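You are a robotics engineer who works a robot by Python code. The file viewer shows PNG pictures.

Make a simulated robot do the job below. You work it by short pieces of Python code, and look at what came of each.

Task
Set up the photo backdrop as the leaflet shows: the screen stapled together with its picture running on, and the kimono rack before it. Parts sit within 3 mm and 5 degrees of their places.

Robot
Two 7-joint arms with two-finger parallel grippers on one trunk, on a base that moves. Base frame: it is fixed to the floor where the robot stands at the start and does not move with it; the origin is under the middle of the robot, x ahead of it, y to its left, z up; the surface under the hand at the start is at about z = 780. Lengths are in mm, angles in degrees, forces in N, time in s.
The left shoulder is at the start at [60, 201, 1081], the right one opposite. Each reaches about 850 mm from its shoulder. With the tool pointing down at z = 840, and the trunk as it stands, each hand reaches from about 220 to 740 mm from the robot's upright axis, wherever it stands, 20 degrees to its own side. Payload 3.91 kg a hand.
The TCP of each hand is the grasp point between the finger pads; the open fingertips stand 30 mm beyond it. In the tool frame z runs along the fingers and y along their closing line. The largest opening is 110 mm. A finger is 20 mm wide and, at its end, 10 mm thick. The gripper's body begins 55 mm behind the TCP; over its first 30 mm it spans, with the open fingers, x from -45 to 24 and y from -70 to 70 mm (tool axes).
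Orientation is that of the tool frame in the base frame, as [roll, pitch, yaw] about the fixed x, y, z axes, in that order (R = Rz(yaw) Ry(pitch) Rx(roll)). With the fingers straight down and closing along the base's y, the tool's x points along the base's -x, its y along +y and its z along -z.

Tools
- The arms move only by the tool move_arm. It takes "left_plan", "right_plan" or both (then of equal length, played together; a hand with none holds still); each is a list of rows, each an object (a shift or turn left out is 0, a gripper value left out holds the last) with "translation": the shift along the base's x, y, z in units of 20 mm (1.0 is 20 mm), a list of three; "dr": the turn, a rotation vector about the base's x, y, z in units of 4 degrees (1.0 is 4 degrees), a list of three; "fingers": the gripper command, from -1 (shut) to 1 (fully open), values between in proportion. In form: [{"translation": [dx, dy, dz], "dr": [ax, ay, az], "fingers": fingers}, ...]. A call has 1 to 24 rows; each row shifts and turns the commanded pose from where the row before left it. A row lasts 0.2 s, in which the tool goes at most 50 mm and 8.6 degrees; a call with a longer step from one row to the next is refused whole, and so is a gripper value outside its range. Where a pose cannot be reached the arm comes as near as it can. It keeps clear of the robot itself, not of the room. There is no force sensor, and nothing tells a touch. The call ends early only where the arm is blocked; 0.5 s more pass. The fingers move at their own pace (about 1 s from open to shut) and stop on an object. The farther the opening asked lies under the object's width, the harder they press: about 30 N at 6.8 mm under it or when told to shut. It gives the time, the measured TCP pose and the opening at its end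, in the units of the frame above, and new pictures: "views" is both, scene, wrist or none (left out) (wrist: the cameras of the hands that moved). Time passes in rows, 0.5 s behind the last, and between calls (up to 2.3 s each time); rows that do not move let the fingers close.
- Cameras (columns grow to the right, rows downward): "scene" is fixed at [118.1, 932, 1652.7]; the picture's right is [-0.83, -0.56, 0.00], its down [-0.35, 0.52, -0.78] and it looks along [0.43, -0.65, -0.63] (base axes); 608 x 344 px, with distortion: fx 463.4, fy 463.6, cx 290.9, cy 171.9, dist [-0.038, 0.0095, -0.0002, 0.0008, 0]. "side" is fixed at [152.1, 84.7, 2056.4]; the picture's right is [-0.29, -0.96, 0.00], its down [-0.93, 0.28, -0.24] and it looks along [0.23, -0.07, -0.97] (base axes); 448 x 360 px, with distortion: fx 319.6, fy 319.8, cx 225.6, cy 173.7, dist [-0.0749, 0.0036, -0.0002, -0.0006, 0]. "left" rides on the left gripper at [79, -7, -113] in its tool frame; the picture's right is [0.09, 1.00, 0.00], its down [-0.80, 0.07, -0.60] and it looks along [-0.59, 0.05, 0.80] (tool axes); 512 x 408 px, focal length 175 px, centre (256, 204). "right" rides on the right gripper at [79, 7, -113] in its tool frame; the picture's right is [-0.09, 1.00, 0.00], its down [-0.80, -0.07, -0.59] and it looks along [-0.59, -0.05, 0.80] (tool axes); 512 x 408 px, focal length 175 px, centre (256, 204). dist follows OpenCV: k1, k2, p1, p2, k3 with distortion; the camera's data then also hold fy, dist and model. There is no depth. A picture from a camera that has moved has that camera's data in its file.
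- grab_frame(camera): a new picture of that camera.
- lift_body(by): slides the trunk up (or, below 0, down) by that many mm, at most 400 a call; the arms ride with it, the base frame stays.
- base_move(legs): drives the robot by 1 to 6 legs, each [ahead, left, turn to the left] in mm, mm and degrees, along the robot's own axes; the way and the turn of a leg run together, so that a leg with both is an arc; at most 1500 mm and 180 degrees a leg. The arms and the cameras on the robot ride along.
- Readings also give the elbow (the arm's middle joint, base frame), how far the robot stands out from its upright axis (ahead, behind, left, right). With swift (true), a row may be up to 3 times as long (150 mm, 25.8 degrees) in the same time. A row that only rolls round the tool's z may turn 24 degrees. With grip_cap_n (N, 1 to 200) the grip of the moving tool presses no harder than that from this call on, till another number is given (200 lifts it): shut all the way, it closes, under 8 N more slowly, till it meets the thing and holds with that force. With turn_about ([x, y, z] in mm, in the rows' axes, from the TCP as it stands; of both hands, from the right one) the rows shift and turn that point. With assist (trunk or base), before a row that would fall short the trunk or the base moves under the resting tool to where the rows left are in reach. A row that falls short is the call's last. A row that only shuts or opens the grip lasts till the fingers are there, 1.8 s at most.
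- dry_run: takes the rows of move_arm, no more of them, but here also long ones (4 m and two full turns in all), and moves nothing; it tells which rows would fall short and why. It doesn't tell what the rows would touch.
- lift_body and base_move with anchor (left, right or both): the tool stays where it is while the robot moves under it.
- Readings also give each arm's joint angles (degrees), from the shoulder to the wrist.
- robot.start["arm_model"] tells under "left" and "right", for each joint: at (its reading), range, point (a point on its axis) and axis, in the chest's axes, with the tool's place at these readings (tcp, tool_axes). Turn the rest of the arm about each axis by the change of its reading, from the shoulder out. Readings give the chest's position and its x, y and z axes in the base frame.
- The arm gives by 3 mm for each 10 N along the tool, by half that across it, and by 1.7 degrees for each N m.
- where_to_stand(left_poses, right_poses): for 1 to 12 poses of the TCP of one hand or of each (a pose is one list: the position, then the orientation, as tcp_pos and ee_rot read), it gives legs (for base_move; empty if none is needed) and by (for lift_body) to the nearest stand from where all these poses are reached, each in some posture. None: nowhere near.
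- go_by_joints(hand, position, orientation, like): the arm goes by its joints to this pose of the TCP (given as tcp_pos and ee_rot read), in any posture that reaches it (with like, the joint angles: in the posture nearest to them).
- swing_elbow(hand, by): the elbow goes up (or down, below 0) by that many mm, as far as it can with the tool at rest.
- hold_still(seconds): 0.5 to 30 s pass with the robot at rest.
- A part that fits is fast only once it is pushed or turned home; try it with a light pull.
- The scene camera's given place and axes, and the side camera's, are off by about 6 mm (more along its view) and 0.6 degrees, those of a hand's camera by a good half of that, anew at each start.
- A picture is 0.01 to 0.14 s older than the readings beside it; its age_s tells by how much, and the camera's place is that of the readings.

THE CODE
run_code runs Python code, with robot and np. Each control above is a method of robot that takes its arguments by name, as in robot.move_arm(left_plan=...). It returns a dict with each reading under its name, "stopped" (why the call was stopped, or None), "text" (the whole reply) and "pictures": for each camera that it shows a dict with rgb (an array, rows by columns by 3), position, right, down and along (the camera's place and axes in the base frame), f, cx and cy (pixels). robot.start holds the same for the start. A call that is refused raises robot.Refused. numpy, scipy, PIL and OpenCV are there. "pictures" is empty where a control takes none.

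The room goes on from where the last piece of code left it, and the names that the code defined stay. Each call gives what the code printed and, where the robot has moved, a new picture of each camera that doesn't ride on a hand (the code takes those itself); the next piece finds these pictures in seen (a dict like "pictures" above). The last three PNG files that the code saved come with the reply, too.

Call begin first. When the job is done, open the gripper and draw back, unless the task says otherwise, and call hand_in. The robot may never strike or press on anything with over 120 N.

Request:
begin()

```text
The code runs in /workdir/runs/start0.
time: 0.0
left_tcp_pos: [434.7, 101.1, 1143.2]
left_ee_rot: [179.9, -0.1, 180.0]
left_finger_gap: 110.0
left_joint angles: [-24.9, 20.9, 2.1, 87.5, -18.8, 81.5, 31.4]
left_elbow: [168.6, 261.0, 1395.7]
right_tcp_pos: [316.4, -206.0, 1170.0]
right_ee_rot: [180.0, -0.1, 180.0]
right_finger_gap: 110.1
right_joint angles: [-20.6, -5.8, 0.2, 106.4, -18.7, 87.0, 23.1]
right_elbow: [26.9, -328.7, 1391.0]
trunk travel left (down, up): [-525.0, 65.0]
robot x, y, heading: [0.6, -1.6, 0.0]
stands out: [486.0, 287.0, 334.0, 401.0]
chest position: [1.3, 0.2, 1080.6]
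chest axes: [[1.0, 0.0, -0.0012], [0.0, 1.0, 0.0003], [0.0012, -0.0003, 1.0]]
at 0 s; pictures: scene, side
```

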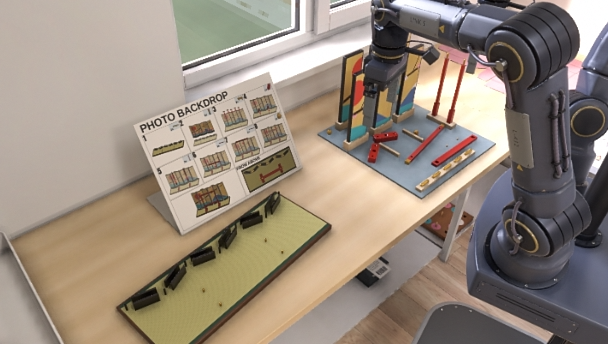

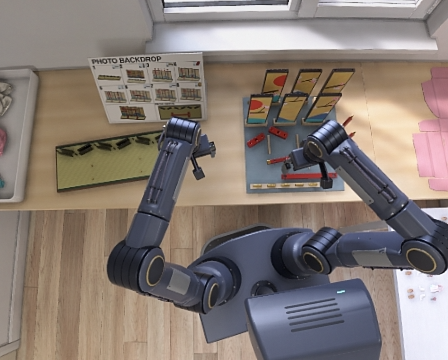

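```python
import numpy as np, cv2, json
from PIL import Image
print(robot.start.keys())
print(robot.start['arm_model'])
for c in ['left','right']:
    r=robot.grab_frame(camera=c)
    p=r['pictures'][c]
    print({k:v for k,v in p.items() if k!='rgb'})
    Image.fromarray(p['rgb']).resize((1024,816),Image.LANCZOS).save(f'{c}.png')
p=robot.start['pictures']['scene']
print({k:v for k,v in p.items() if k!='rgb'})
Image.fromarray(p['rgb']).resize((608*3,344*3),Image.LANCZOS).save('scene.png')
```

```text
dict_keys(['stopped', 'text', 'time', 'left_tcp_pos', 'left_ee_rot', 'left_finger_gap', 'left_joint angles', 'left_elbow', 'right_tcp_pos', 'right_ee_rot', 'right_finger_gap', 'right_joint angles', 'right_elbow', 'trunk travel left (down, up)', 'robot x, y, heading', 'stands out', 'chest position', 'chest axes', 'pictures', 'arm_model'])
{'left': {'at': [-24.95, 20.91, 2.15, 87.51, -18.77, 81.49, 31.44], 'range': [[-129.0, 129.0], [-84.0, 118.0], [-147.0, 147.0], [2.0, 152.0], [-164.0, 164.0], [-115.0, 115.0], [-172.0, 172.0]], 'point': [[58.8, 146.5, -150.9], [58.7, 201.7, 0.2], [91.3, 219.9, 94.5], [167.6, 262.3, 314.4], [251.9, 210.8, 299.8], [431.0, 101.4, 268.7], [431.1, 101.3, 198.7]], 'axis': [[-0.0012, 0.3432, 0.9393], [0.4222, 0.8516, -0.3106], [-0.3224, -0.1792, -0.9295], [0.4536, 0.8326, -0.3179], [-0.8441, 0.5158, 0.1465], [0.5215, 0.8533, 0.0004], [-0.0015, 0.0004, 1.0]], 'slides': [False, False, False, False, False, False, False], 'tcp': [431.3, 101.3, 63.7], 'tool_axes': [[-1.0, -0.0001, -0.0015], [-0.0001, 1.0, -0.0004], [0.0015, -0.0004, -1.0]]}, 'right': {'at': [-20.64, -5.82, 0.23, 106.42, -18.7, 86.97, 23.11], 'range': [[-129.0, 129.0], [-84.0, 118.0], [-147.0, 147.0], [2.0, 152.0], [-164.0, 164.0], [-115.0, 115.0], [-172.0, 172.0]], 'point': [[58.8, -145.9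, -150.8], [58.7, -201.1, 0.4], [48.9, -239.1, 93.9], [26.2, -327.6, 312.1], [117.9, -288.5, 306.9], [312.8, -205.4, 296.0], [312.9, -205.4, 226.0]], 'axis': [[0.0012, 0.3426, -0.9395], [-0.3529, 0.8792, 0.3202], [-0.0961, -0.3744, 0.9223], [-0.3566, 0.878, 0.3193], [0.9186, 0.3919, -0.0517], [-0.3925, 0.9198, -0.0008], [0.0015, -0.0003, -1.0]], 'slides': [False, False, False, False, False, False, False], 'tcp': [313.1, -205.4, 91.0], 'tool_axes': [[-1.0, 0.0001, -0.0015], [0.0001, 1.0, -0.0003], [0.0015, -0.0003, -1.0]]}}
{'position': array([ 354.4,   92.6, 1256.7]), 'right': array([-8.750e-02,  9.962e-01,  8.000e-04]), 'down': array([0.8011, 0.0699, 0.5944]), 'along': array([ 0.592 ,  0.0526, -0.8042]), 'f': 175.1, 'cx': 256.0, 'cy': 204.0, 'age_s': 0.045}
{'position': array([ 237.8, -198.8, 1284.9]), 'right': array([0.0877, 0.9961, 0.001 ]), 'down': array([ 0.8016, -0.0711,  0.5935]), 'along': array([ 0.5914, -0.0513, -0.8047]), 'f': 175.1, 'cx': 256.0, 'cy': 204.0, 'age_s': 0.031}
{'position': array([ 118.1,  932. , 1652.7]), 'right': array([-0.8311, -0.5561,  0.    ]), 'down': array([-0.3502,  0.5234, -0.7768]), 'along': array([ 0.4319, -0.6456, -0.6298]), 'f': 463.4, 'cx': 290.9, 'cy': 171.9, 'fy': 463.6, 'dist': array([-0.038 ,  0.0095, -0.0002,  0.0008,  0.    ]), 'model': 'radial', 'age_s': 0.019}
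at 0 s; pictures: left.png, right.png, scene.png
```

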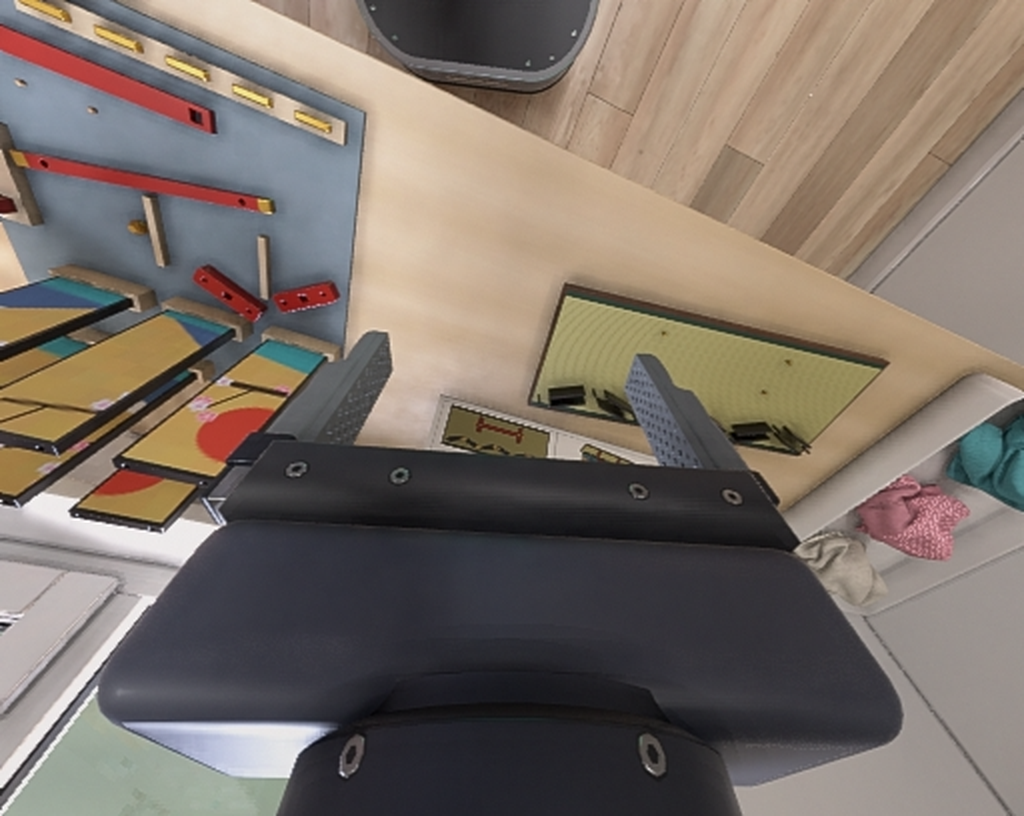

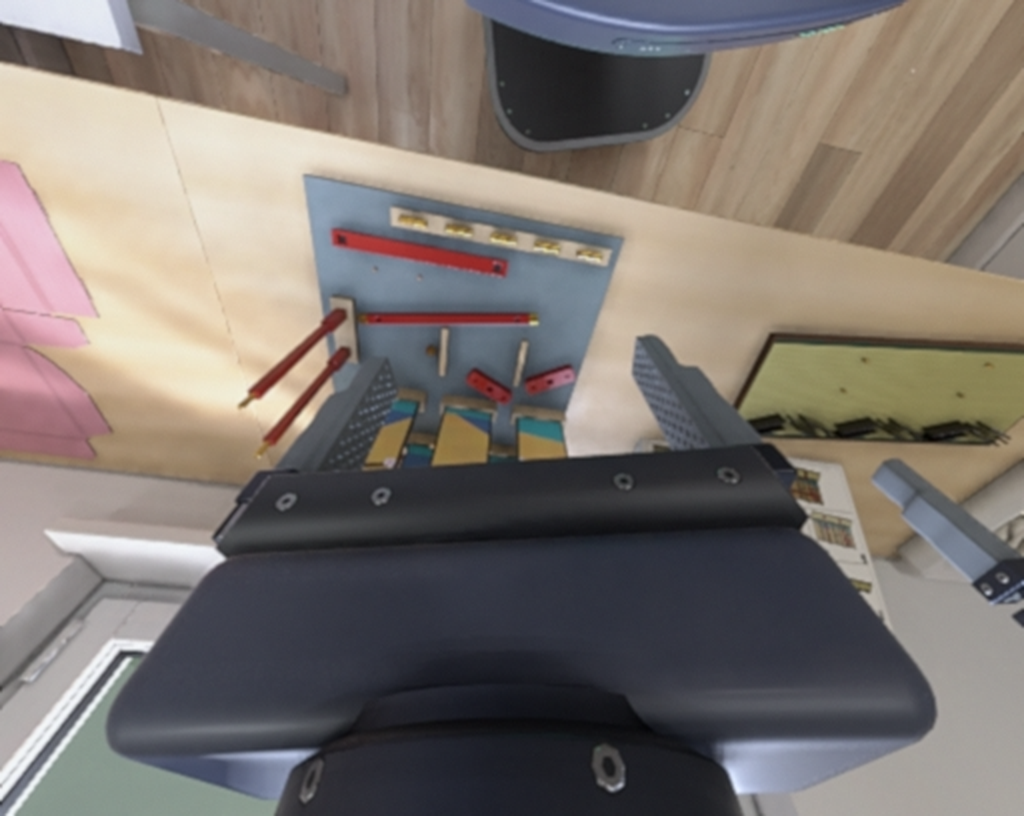

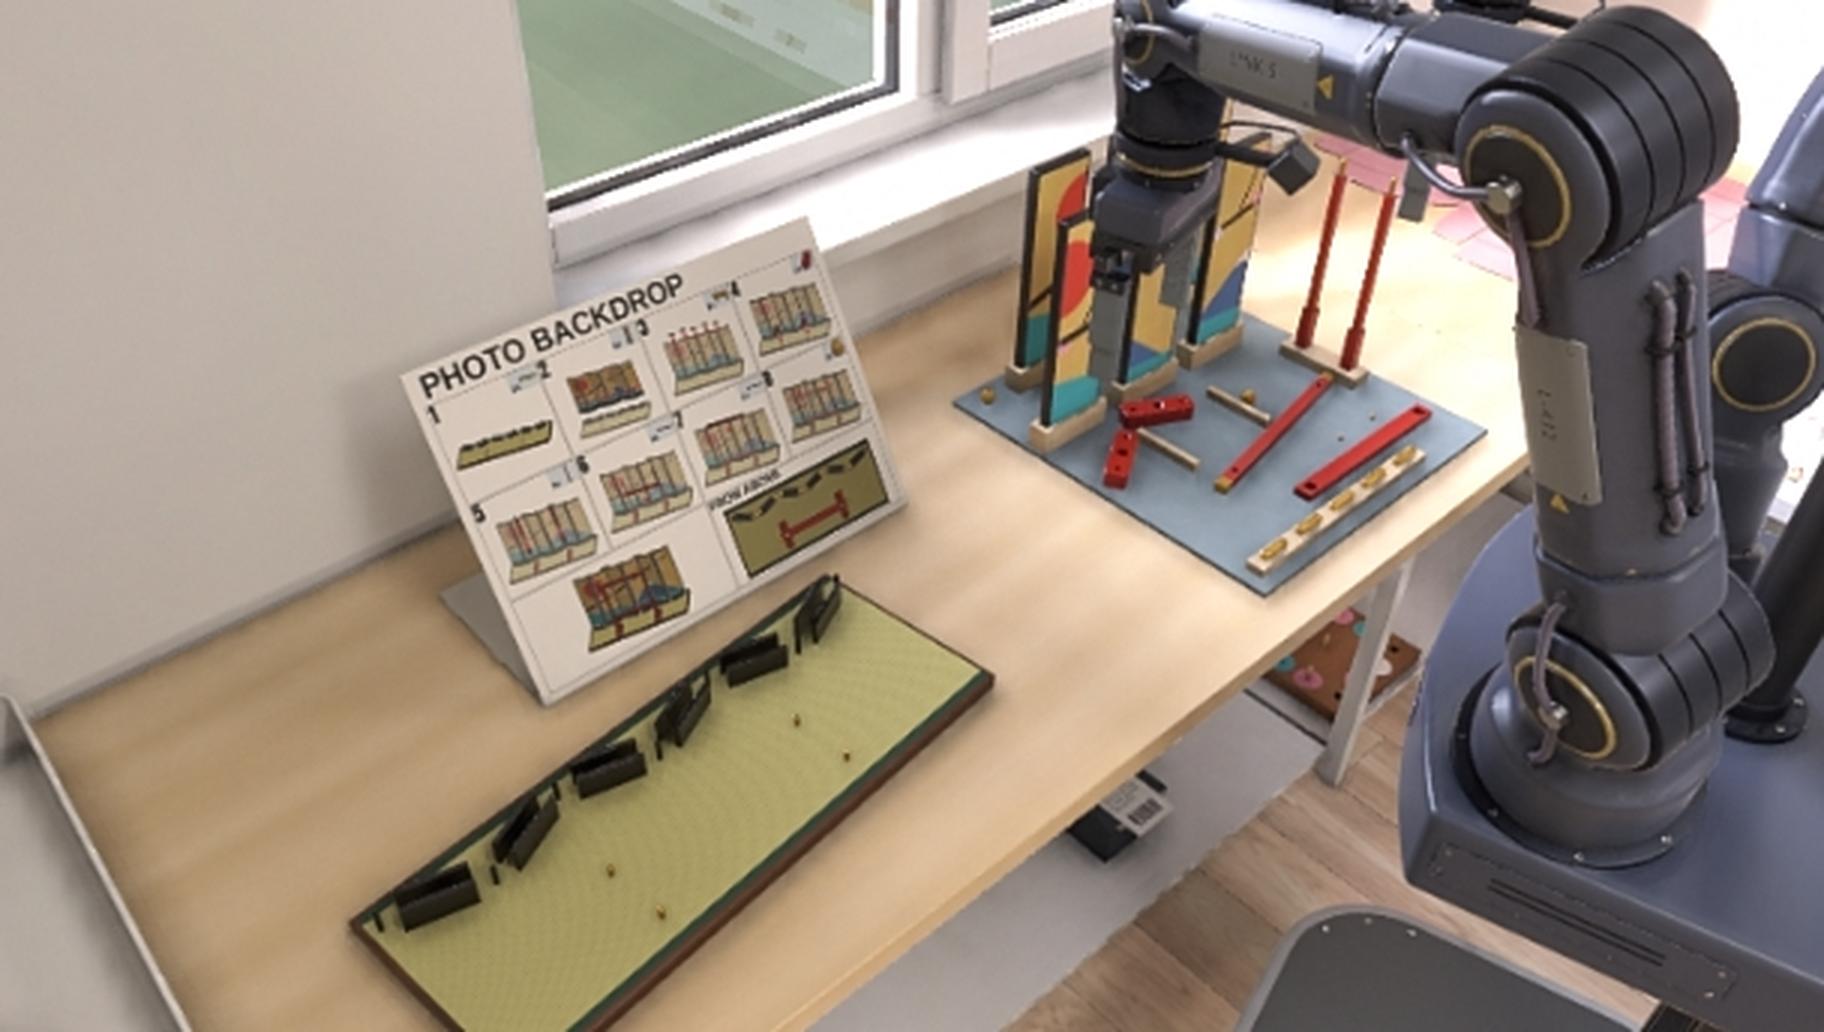

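```python
from scipy.spatial.transform import Rotation as Rot
import time
def ray(p,u,v):
    if 'dist' in p:
        K=np.array([[p['f'],0,p['cx']],[0,p['fy'],p['cy']],[0,0,1.]])
        x,y=cv2.undistortPoints(np.array([[[u,v]]],float),K,np.array(p['dist'],float))[0,0]
    else:
        x,y=(u-p['cx'])/p['f'],(v-p['cy'])/p['f']
    d=np.array(p['along'])+x*np.array(p['right'])+y*np.array(p['down'])
    return np.array(p['position'],float),d/np.linalg.norm(d)
def onz(p,u,v,z):
    o,d=ray(p,u,v); return o+d*(z-o[2])/d[2]
def proj(p,X):
    X=np.atleast_2d(np.array(X,float))-p['position']
    c=np.stack([X@p['right'],X@p['down'],X@p['along']],1)
    x,y=c[:,0]/c[:,2],c[:,1]/c[:,2]
    if 'dist' in p:
        k1,k2,p1,p2,k3=p['dist'];r2=x*x+y*y;f=1+k1*r2+k2*r2**2+k3*r2**3
        x,y=x*f+2*p1*x*y+p2*(r2+2*x*x),y*f+p1*(r2+2*y*y)+2*p2*x*y
    return np.stack([p['f']*x+p['cx'],p.get('fy',p['f'])*y+p['cy']],1)
def tri(obs):
    A=np.zeros((3,3));b=np.zeros(3);rs=[]
    for p,u,v in obs:
        o,d=ray(p,u,v);M=np.eye(3)-np.outer(d,d);A+=M;b+=M@o;rs.append((o,M))
    X=np.linalg.solve(A,b)
    return X,[round(float(np.linalg.norm(M@(X-o))),2) for o,M in rs]
np.set_printoptions(precision=2,suppress=True,linewidth=150)
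S0=robot.start['pictures']['scene'];D0=robot.start['pictures']['side']
for n,(u,v) in dict(b1=(352,922),b2=(838,578),b3=(994,675),m1=(952,404),m2=(1265,595),m3=(1487,432),l1=(545,703),l2=(908,508)).items():
    print(n,onz(S0,u/3,v/3,785))
print(tri([(S0,402/3,375/3),(D0,89,57)]),tri([(S0,806/3,217/3),(D0,202,52)]))
print(tri([(S0,545/3,703/3),(D0,108,123)]),tri([(S0,908/3,508/3),(D0,207,120)]))
Image.fromarray(D0['rgb']).resize((448*3,360*3),Image.LANCZOS).save('side.png')
```

```text
b1 [767.66 648.08 785.  ]
b2 [688.59 137.85 785.  ]
b3 [503.41 166.52 785.  ]
m1 [ 749.1 -168.1  785. ]
m2 [345.6  -62.79 785.  ]
m3 [ 242.54 -444.55  785.  ]
l1 [804.42 408.45 785.  ]
l2 [690.65  12.81 785.  ]
(array([ 954.39,  365.99, 1041.41]), [2.22, 2.22]) (array([ 846.63,  -37.02, 1041.  ]), [3.54, 3.54])
(array([802.83, 412.56, 792.02]), [3.24, 3.24]) (array([699.46,   2.21, 775.37]), [2.13, 2.13])
at 0 s; pictures: side.png
```

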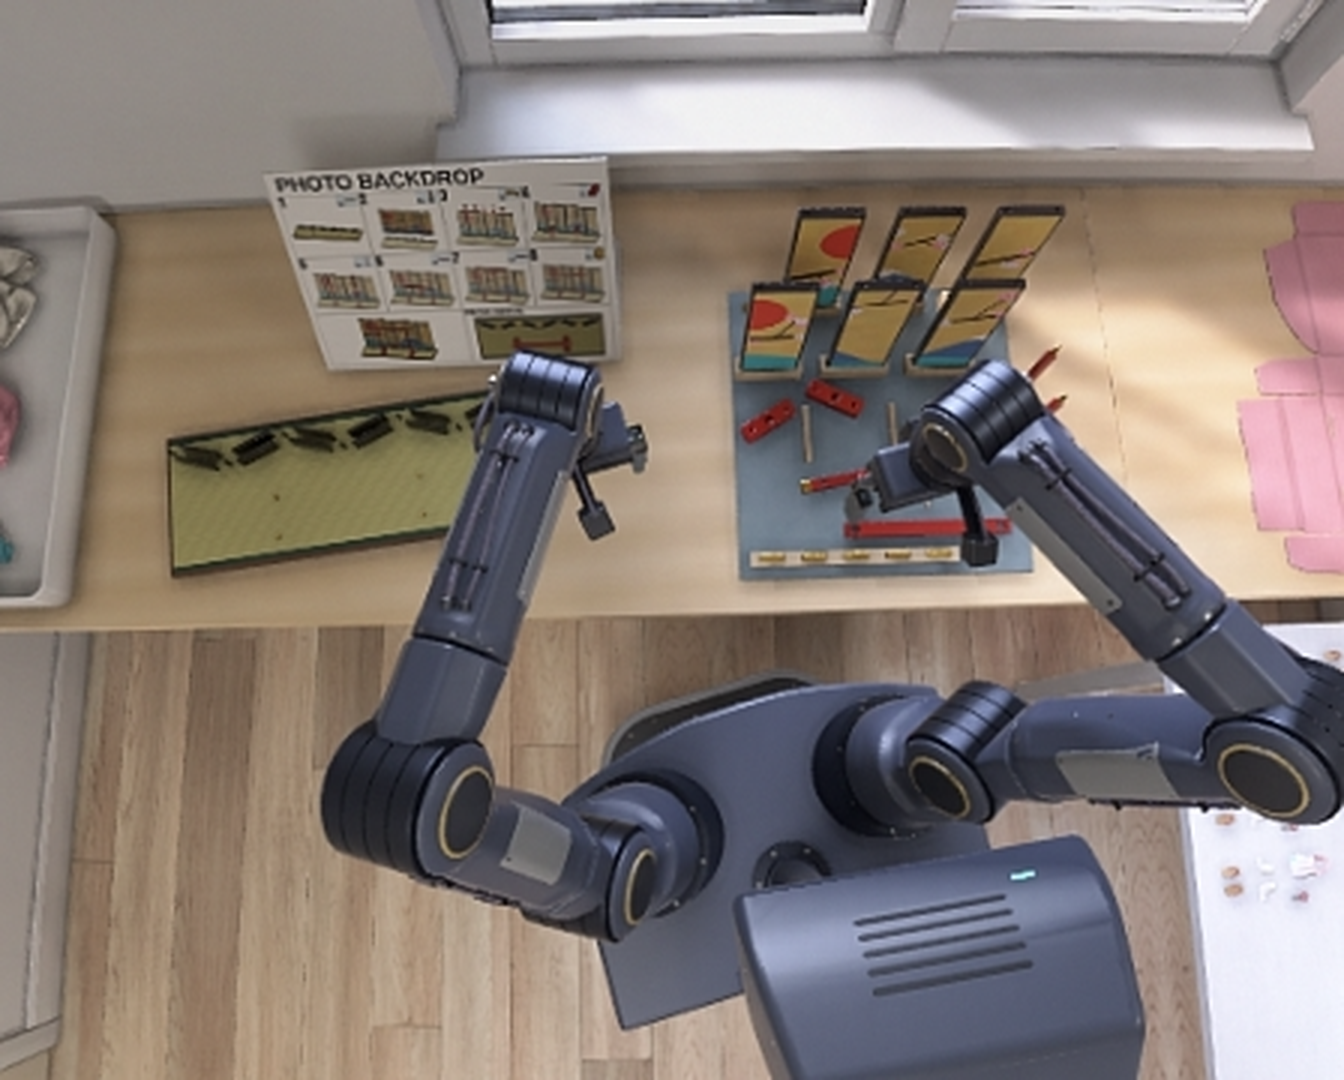

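```python
ST={}
def upd(r):
    global ST
    if 'left_tcp_pos' in r: ST=r
    return r
upd(robot.start)
def pose(h,r=None):
    r=r or ST
    return np.array(r[h+'_tcp_pos'],float),Rot.from_euler('xyz',r[h+'_ee_rot'],degrees=True).as_matrix()
def eul(R): return Rot.from_matrix(R).as_euler('xyz',degrees=True)
def mkR(z,x):
    z=np.array(z,float);z/=np.linalg.norm(z);x=np.array(x,float);x-=z*(x@z);x/=np.linalg.norm(x)
    return np.stack([x,np.cross(z,x),z],1)
def rows_to(p0,R0,p1,R1,step=40,astep=7,fingers=None,n=None):
    d=np.array(p1,float)-p0; rv=Rot.from_matrix(R1@R0.T).as_rotvec(degrees=True)
    n=n or max(1,int(np.ceil(max(np.linalg.norm(d)/step,np.linalg.norm(rv)/astep))))
    row={'translation':(d/n/20).tolist(),'dr':(rv/n/4).tolist()}
    if fingers is not None: row['fingers']=fingers
    return [dict(row) for _ in range(n)]
def show(h):
    print(h,np.array(ST[h+'_tcp_pos']),np.array(ST[h+'_ee_rot']),'gap',ST[h+'_finger_gap'],'J',np.round(ST[h+'_joint angles']).astype(int),'t',ST['time'])
def play(h,rows,**kw):
    for i in range(0,len(rows),24):
        r=upd(robot.move_arm(**{h+'_plan':rows[i:i+24]},**kw))
        if r['stopped']:
            print('STOPPED',r['stopped']); show(h); raise RuntimeError('stopped')
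    return r
def goto(h,p=None,R=None,step=40,astep=7,fingers=None,quiet=False,**kw):
    p0,R0=pose(h)
    p=p0 if p is None else p; R=R0 if R is None else R
    r=play(h,rows_to(p0,R0,p,R,step,astep,fingers),**kw)
    if not quiet: show(h)
    return r
def dry(h,*poses):
    p0,R0=pose(h);rows=[]
    for p,R in poses:
        rows+=rows_to(p0,R0,p,R,n=max(1,min(6,24//len(poses))));p0,R0=np.array(p,float),R
    r=robot.dry_run(**{h+'_plan':rows}); print(r['text']); return r
PICS={}
def snap(c,name=None,scale=2,rot=False,save=True):
    r=robot.grab_frame(camera=c);p=r['pictures'][c]
    upd(r)
    if c in('left','right'): p['tcp']=pose(c)
    if name: PICS[name]=p
    if save:
        im=Image.fromarray(p['rgb']);im=im.resize((im.width*scale,im.height*scale),Image.LANCZOS)
        if rot: im=im.rotate(180)
        im.save((name or c)+'.png')
    return p
def rectify(p,O,ex,ey,w,h,s=4,interp=cv2.INTER_CUBIC):
    # image of plane: O top-left, ex to right, ey downwards; s px/mm
    U,V=np.meshgrid((np.arange(int(w*s))+.5)/s,(np.arange(int(h*s))+.5)/s)
    X=np.array(O,float)+U.reshape(-1,1)*np.array(ex,float)+V.reshape(-1,1)*np.array(ey,float)
    uv=proj(p,X).astype(np.float32)
    return cv2.remap(p['rgb'],uv[:,0].reshape(U.shape),uv[:,1].reshape(U.shape),interp)
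LTL=np.array([954,366,1041.]);LTR=np.array([847,-37,1041.]);LBL=np.array([803,408,785.])
lex=(LTR-LTL)/np.linalg.norm(LTR-LTL);ley=LBL-LTL;ley-=lex*(ley@lex);print(np.linalg.norm(ley));ley/=np.linalg.norm(ley);ln=np.cross(lex,ley);print(lex,ley,ln)
Rl=mkR(ln,ley)
pc=LTL+208*lex+100*ley-110*ln
print(pc)
r=dry('left',(pc,Rl))
```

```text
300.16262025393195
[-0.26 -0.97  0.  ] [-0.5   0.13 -0.85] [ 0.82 -0.22 -0.52]
[ 759.49  202.44 1013.15]
every row is in reach
at 0 s; pictures: scene, side
```

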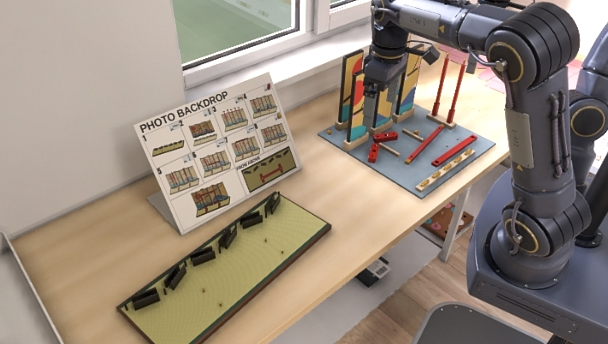

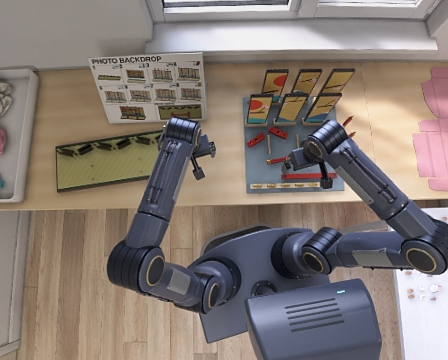

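```python
pc=LTL+208*lex+60*ley-110*ln
goto('left',pc,Rl)
p=snap('left','lf0',rot=True)
Image.fromarray(rectify(p,LTL-10*lex-10*ley,lex,ley,440,320,3)).save('rect.png')
```

```text
left [ 779.6  195.4 1046.1] [-179.8   58.6  165.5] gap 110.0 J [  8  52  13  63 -26  11  -7] t 3.0
at 3 s; pictures: scene, side, lf0.png, rect.png
```

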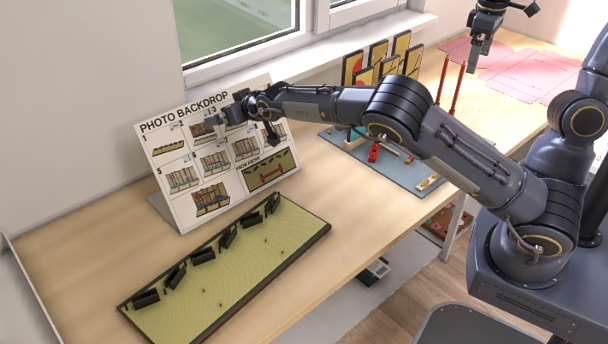

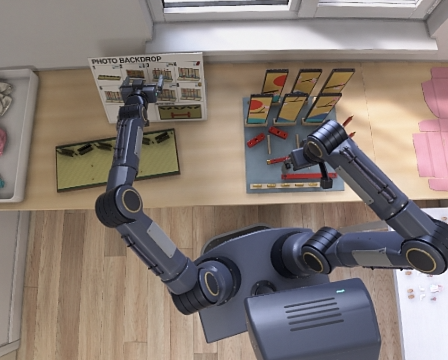

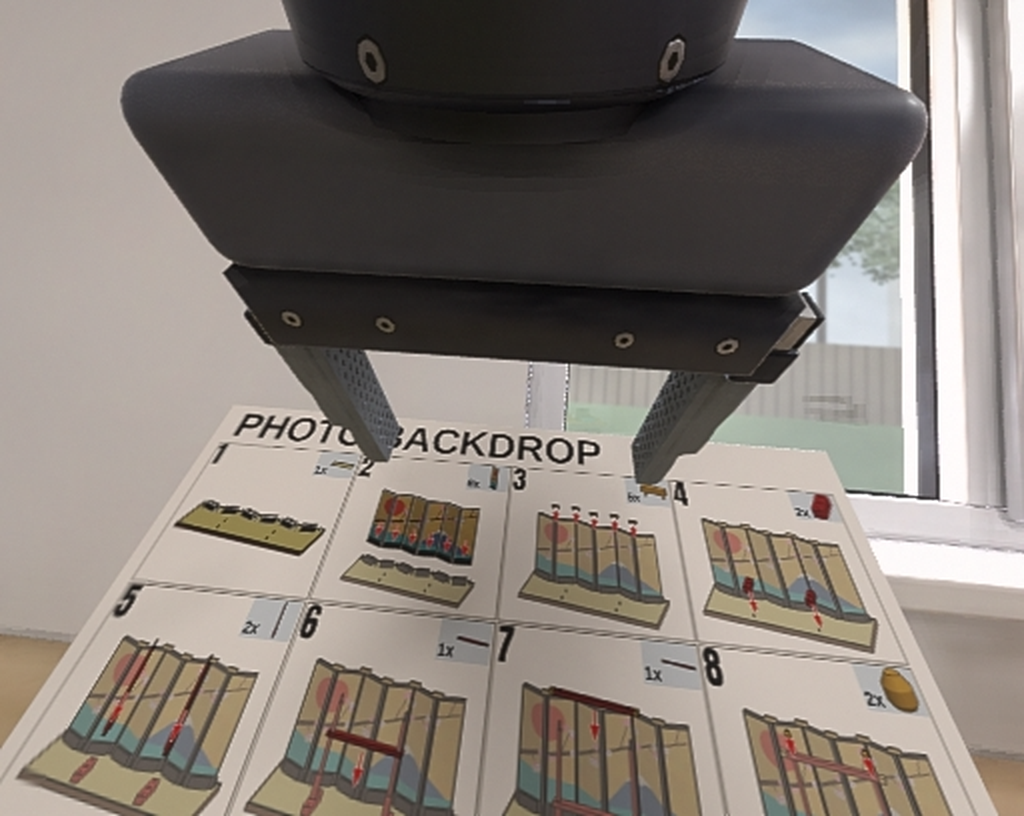

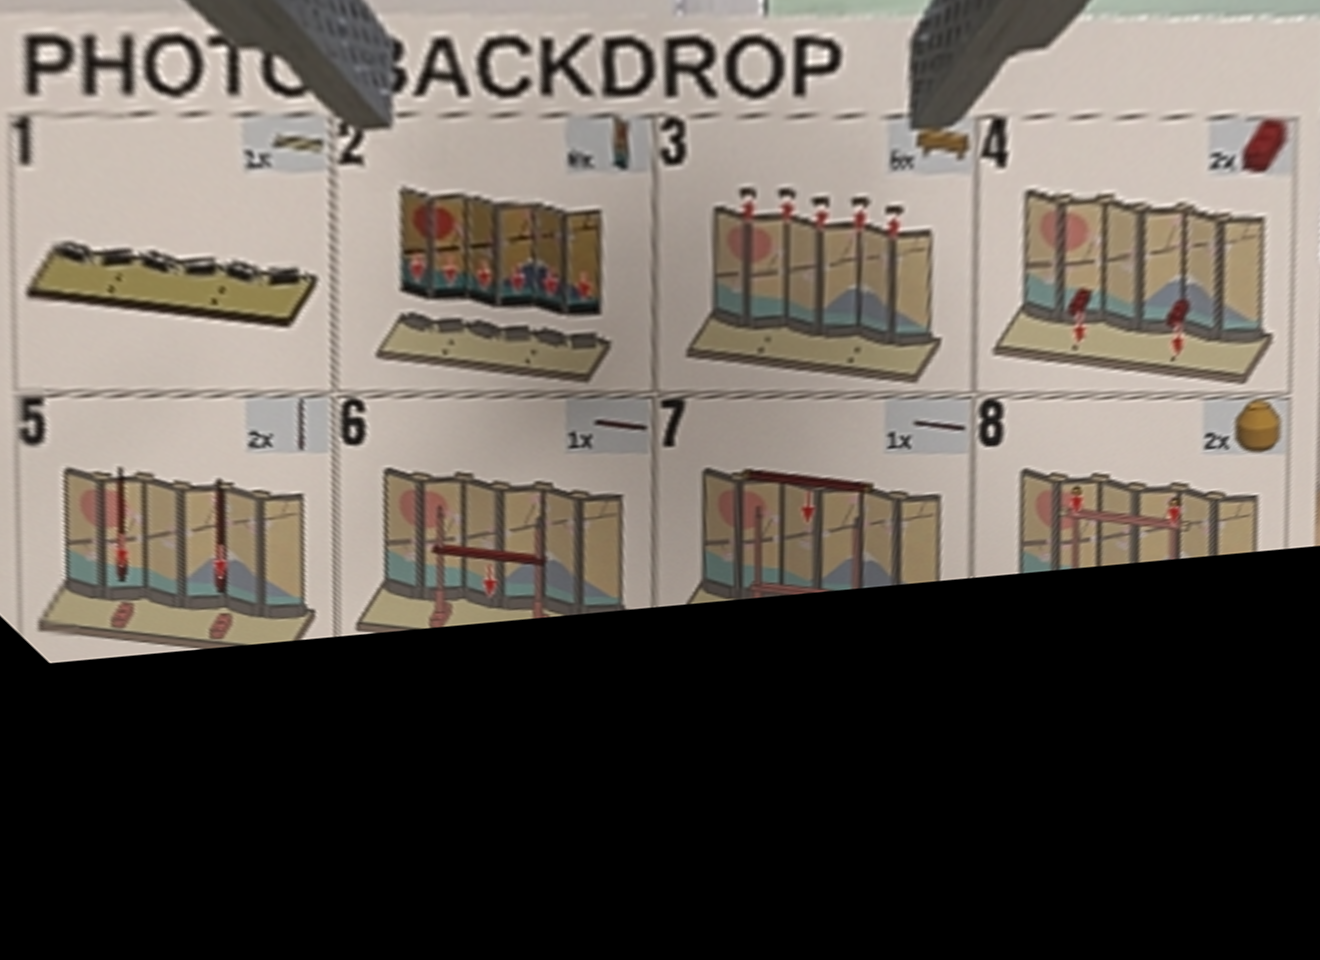

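```python
goto('left',LTL+110*lex+30*ley-65*ln,Rl)
p=snap('left','lf1',save=False)
Image.fromarray(rectify(p,LTL+90*lex+20*ley,lex,ley,240,105,6)).save('r1.png')
goto('left',LTL+110*lex+195*ley-65*ln,Rl)
p=snap('left','lf2',save=False)
Image.fromarray(rectify(p,LTL-10*lex+120*ley,lex,ley,240,185,5)).save('r2.png')
goto('left',LTL+310*lex+195*ley-65*ln,Rl)
p=snap('left','lf3',save=False)
Image.fromarray(rectify(p,LTL+200*lex+120*ley,lex,ley,240,185,5)).save('r3.png')
```

```text
left [ 855.3  277.4 1050.7] [-179.6   58.4  164.9] gap 110.0 J [ 13  72  33  18 -24  37 -32] t 4.2
left [773.5 302.8 909.5] [179.6  58.8 165.1] gap 110.0 J [ 31  67  32  60 -24   6 -34] t 5.9
left [722.2 104.3 909.1] [-179.9   58.7  165. ] gap 110.0 J [ -4  61  -2  80   0 -16 -22] t 7.7
at 8 s; pictures: scene, side, r1.png, r2.png, r3.png
```

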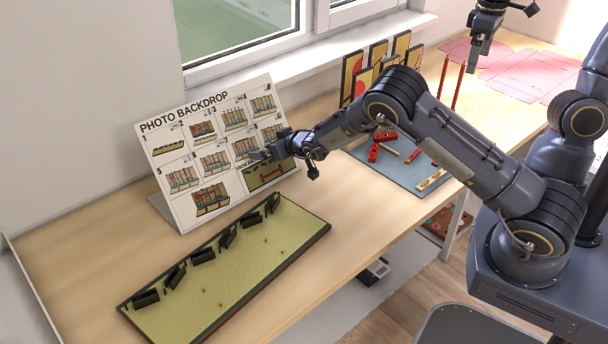

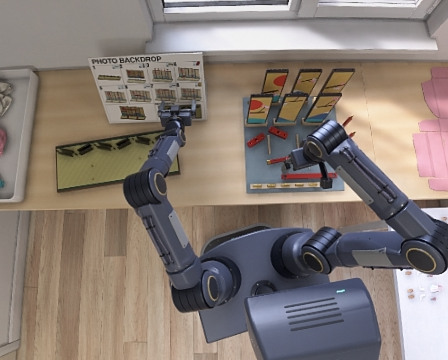

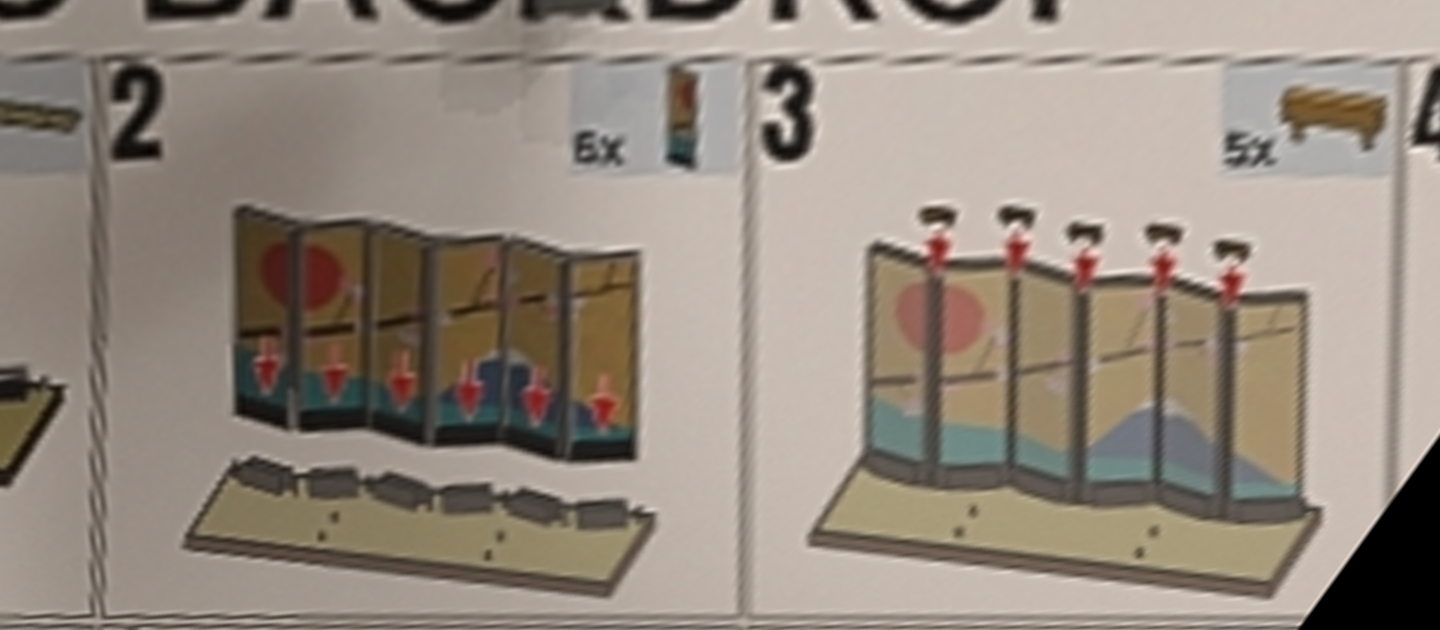

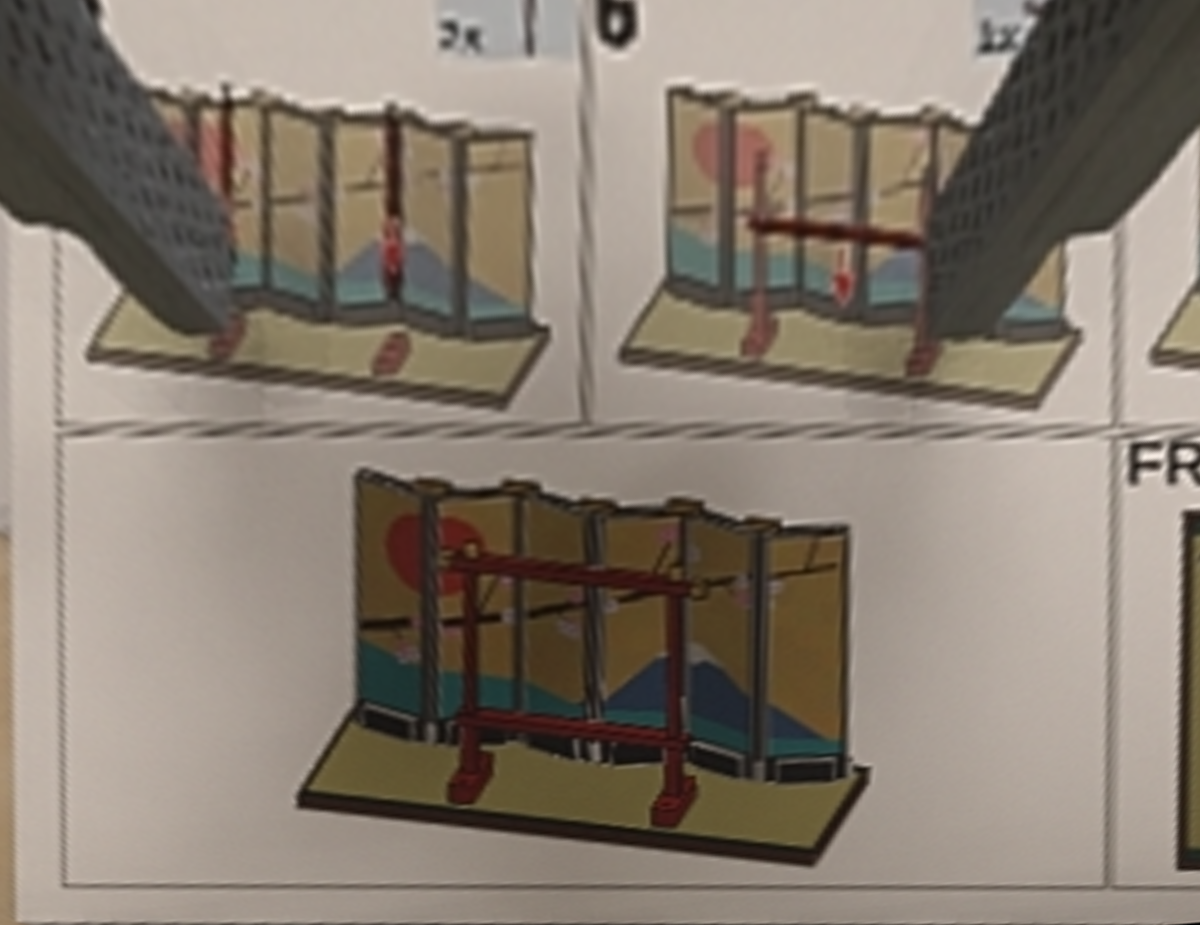

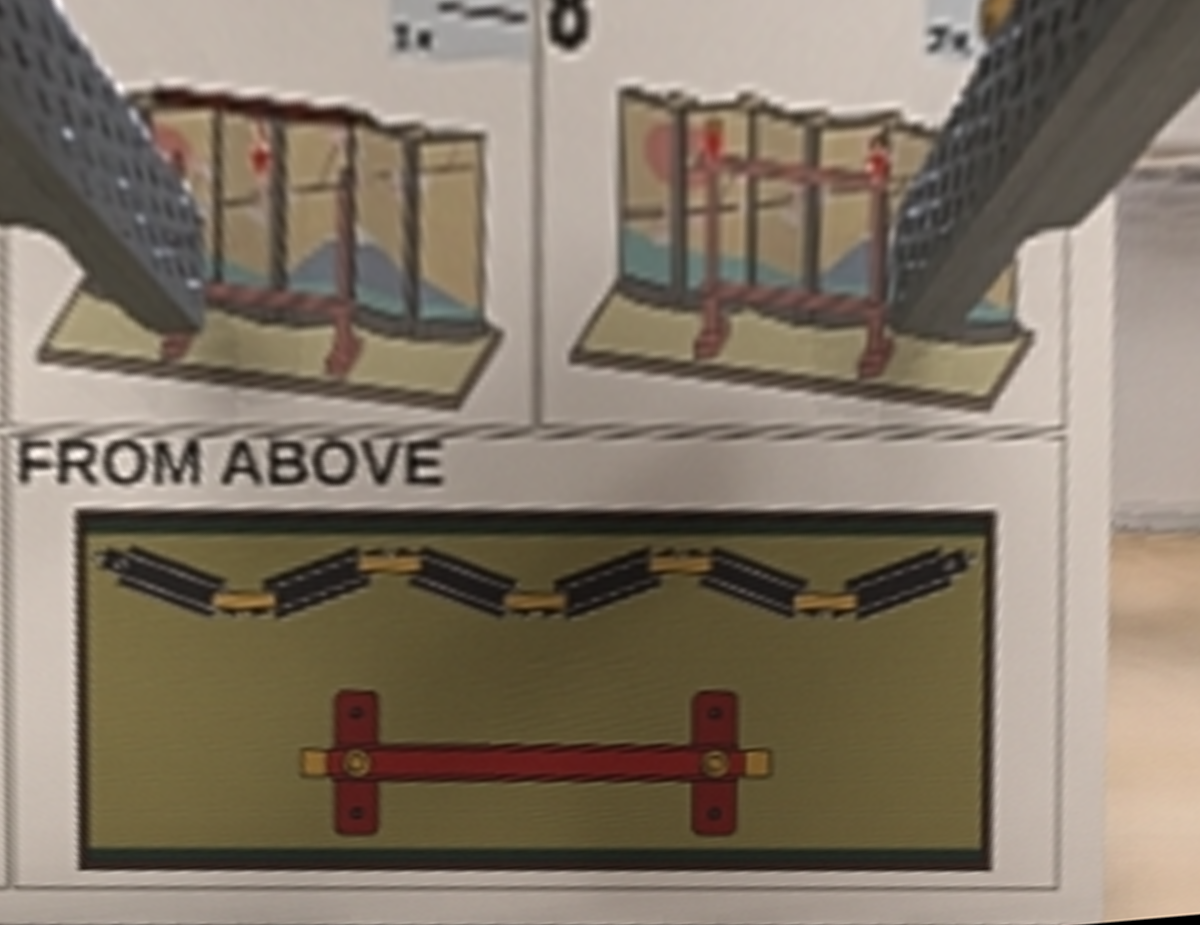

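```python
def rot(axis,deg): 
    a=np.array(axis,float);return Rot.from_rotvec(a/np.linalg.norm(a)*np.radians(deg)).as_matrix()
cal=[]
goto('left',LTL+280*lex+120*ley-130*ln,Rl)
views=[(280,100,130,0,0,0),(250,110,130,45,0,0),(230,130,140,80,-15,0),(200,80,150,20,-25,20),(150,90,120,-40,0,0),(200,130,130,-80,-15,-10),(220,70,190,-20,-30,-25),(200,110,110,0,-35,0),(200,60,220,0,0,10)]
PP=[]
for a,b,d,rz,rx,ry in views:
    R=rot(lex,rx)@rot(ley,ry)@rot(ln,rz)@Rl
    P=LTL+a*lex+b*ley-d*ln
    PP.append((P,R))
    cam=P+R@np.array([79,-7,-113.])
    print(P,R[:,2],cam)
for i in range(0,9,3): dry('left',*PP[i:i+3])
```

```text
left [ 715.5  140.4 1007.4] [179.7  58.1 165.1] gap 110.0 J [ -5  47  -3  83   0  -6 -21] t 8.9
[ 724.52  137.23 1023.59] [ 0.82 -0.22 -0.52] [ 589.71  165.78 1015.21]
[ 727.18  167.56 1015.06] [ 0.82 -0.22 -0.52] [ 616.41  249.65 1022.2 ]
[ 713.97  191.76 1003.22] [ 0.67 -0.18 -0.73] [ 643.97  289.59 1070.96]
[ 738.66  216.25 1051.09] [ 0.41 -0.46 -0.78] [ 638.81  302.62 1091.46]
[ 771.17  259.35 1026.9 ] [ 0.82 -0.22 -0.52] [ 635.35  237.32 1038.12]
[729.91 218.57 998.  ] [ 0.7  -0.01 -0.71] [ 635.19  142.9  1064.04]
[ 705.6   204.33 1080.5 ] [ 0.53  0.3  -0.8 ] [ 583.81  155.75 1123.7 ]
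[ 756.49  211.51 1004.62] [ 0.39 -0.1  -0.92] [ 641.09  234.91 1076.69]
[ 691.05  228.89 1104.69] [ 0.77 -0.38 -0.51] [ 561.72  276.4  1096.06]
every row is in reach
every row is in reach
every row is in reach
at 9 s; pictures: scene, side
```

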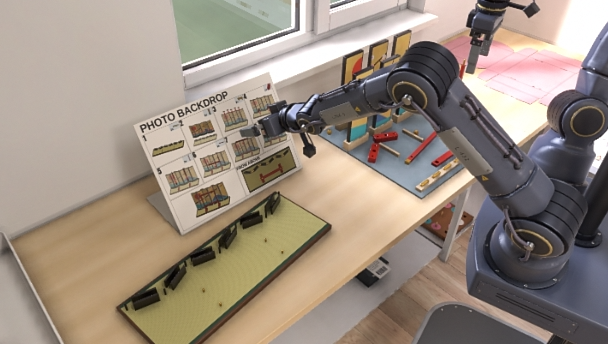

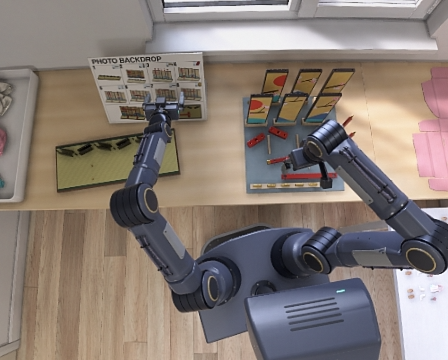

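```python
def settle(t=0.5): return upd(robot.hold_still(seconds=t))
for i,(P,R) in enumerate(PP):
    goto('left',P,R,quiet=True); settle()
    p=snap('left',f'c{i}',save=False); cal.append(p)
    t,Rt=p['tcp']
    print(i,t-P,Rot.from_matrix(Rt@R.T).as_rotvec(degrees=True),Rt.T@(p['position']-t),Rt.T@p['along']*100,Rt.T@p['right']*100)
im=np.vstack([np.hstack([c['rgb'][::-1,::-1] for c in cal[j:j+3]]) for j in (0,3,6)])
Image.fromarray(im).save('cal.png')
```

```text
0 [-0.72  1.57 -0.39] [-0.25 -0.12  0.23] [  77.73   -6.79 -114.32] [-59.08   5.21  80.51] [ 8.79 99.62  0.  ]
1 [ 0.92 -1.76 -2.26] [ 0.1  -0.05 -0.05] [  79.34   -6.2  -113.44] [-59.3    5.    80.37] [ 8.62 99.63  0.15]
2 [-0.07  1.64  1.08] [ 0.2   0.26 -0.15] [  77.19   -7.27 -113.64] [-59.46   5.2   80.24] [ 8.93 99.6   0.17]
3 [ 0.24 -1.35 -1.49] [ 0.08  0.27 -0.02] [  78.23   -6.55 -113.64] [-59.32   5.04  80.35] [ 8.61 99.63  0.12]
4 [-1.97  1.05  1.9 ] [ 0.04 -0.38  0.16] [  78.88   -5.56 -112.82] [-59.32   5.14  80.34] [ 8.61 99.63 -0.01]
5 [ 2.79 -0.07  0.4 ] [0.34 0.1  0.1 ] [  79.06   -5.97 -114.31] [-59.07   5.62  80.49] [ 9.03 99.6  -0.33]
6 [-1.5  -0.33 -0.2 ] [0.02 0.36 0.54] [  79.68   -8.32 -112.49] [-59.43   5.11  80.26] [ 8.85 99.6   0.21]
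7 [ 1.21 -0.11 -0.72] [-0.26  0.1  -0.25] [  79.42   -8.   -112.46] [-58.99   5.13  80.58] [ 8.81 99.61  0.11]
8 [-1.45 -0.89 -0.39] [-0.3  -0.1  -0.06] [  77.61   -5.59 -113.51] [-59.27   5.57  80.35] [ 9.02 99.59 -0.24]
at 31 s; pictures: scene, side, cal.png
```

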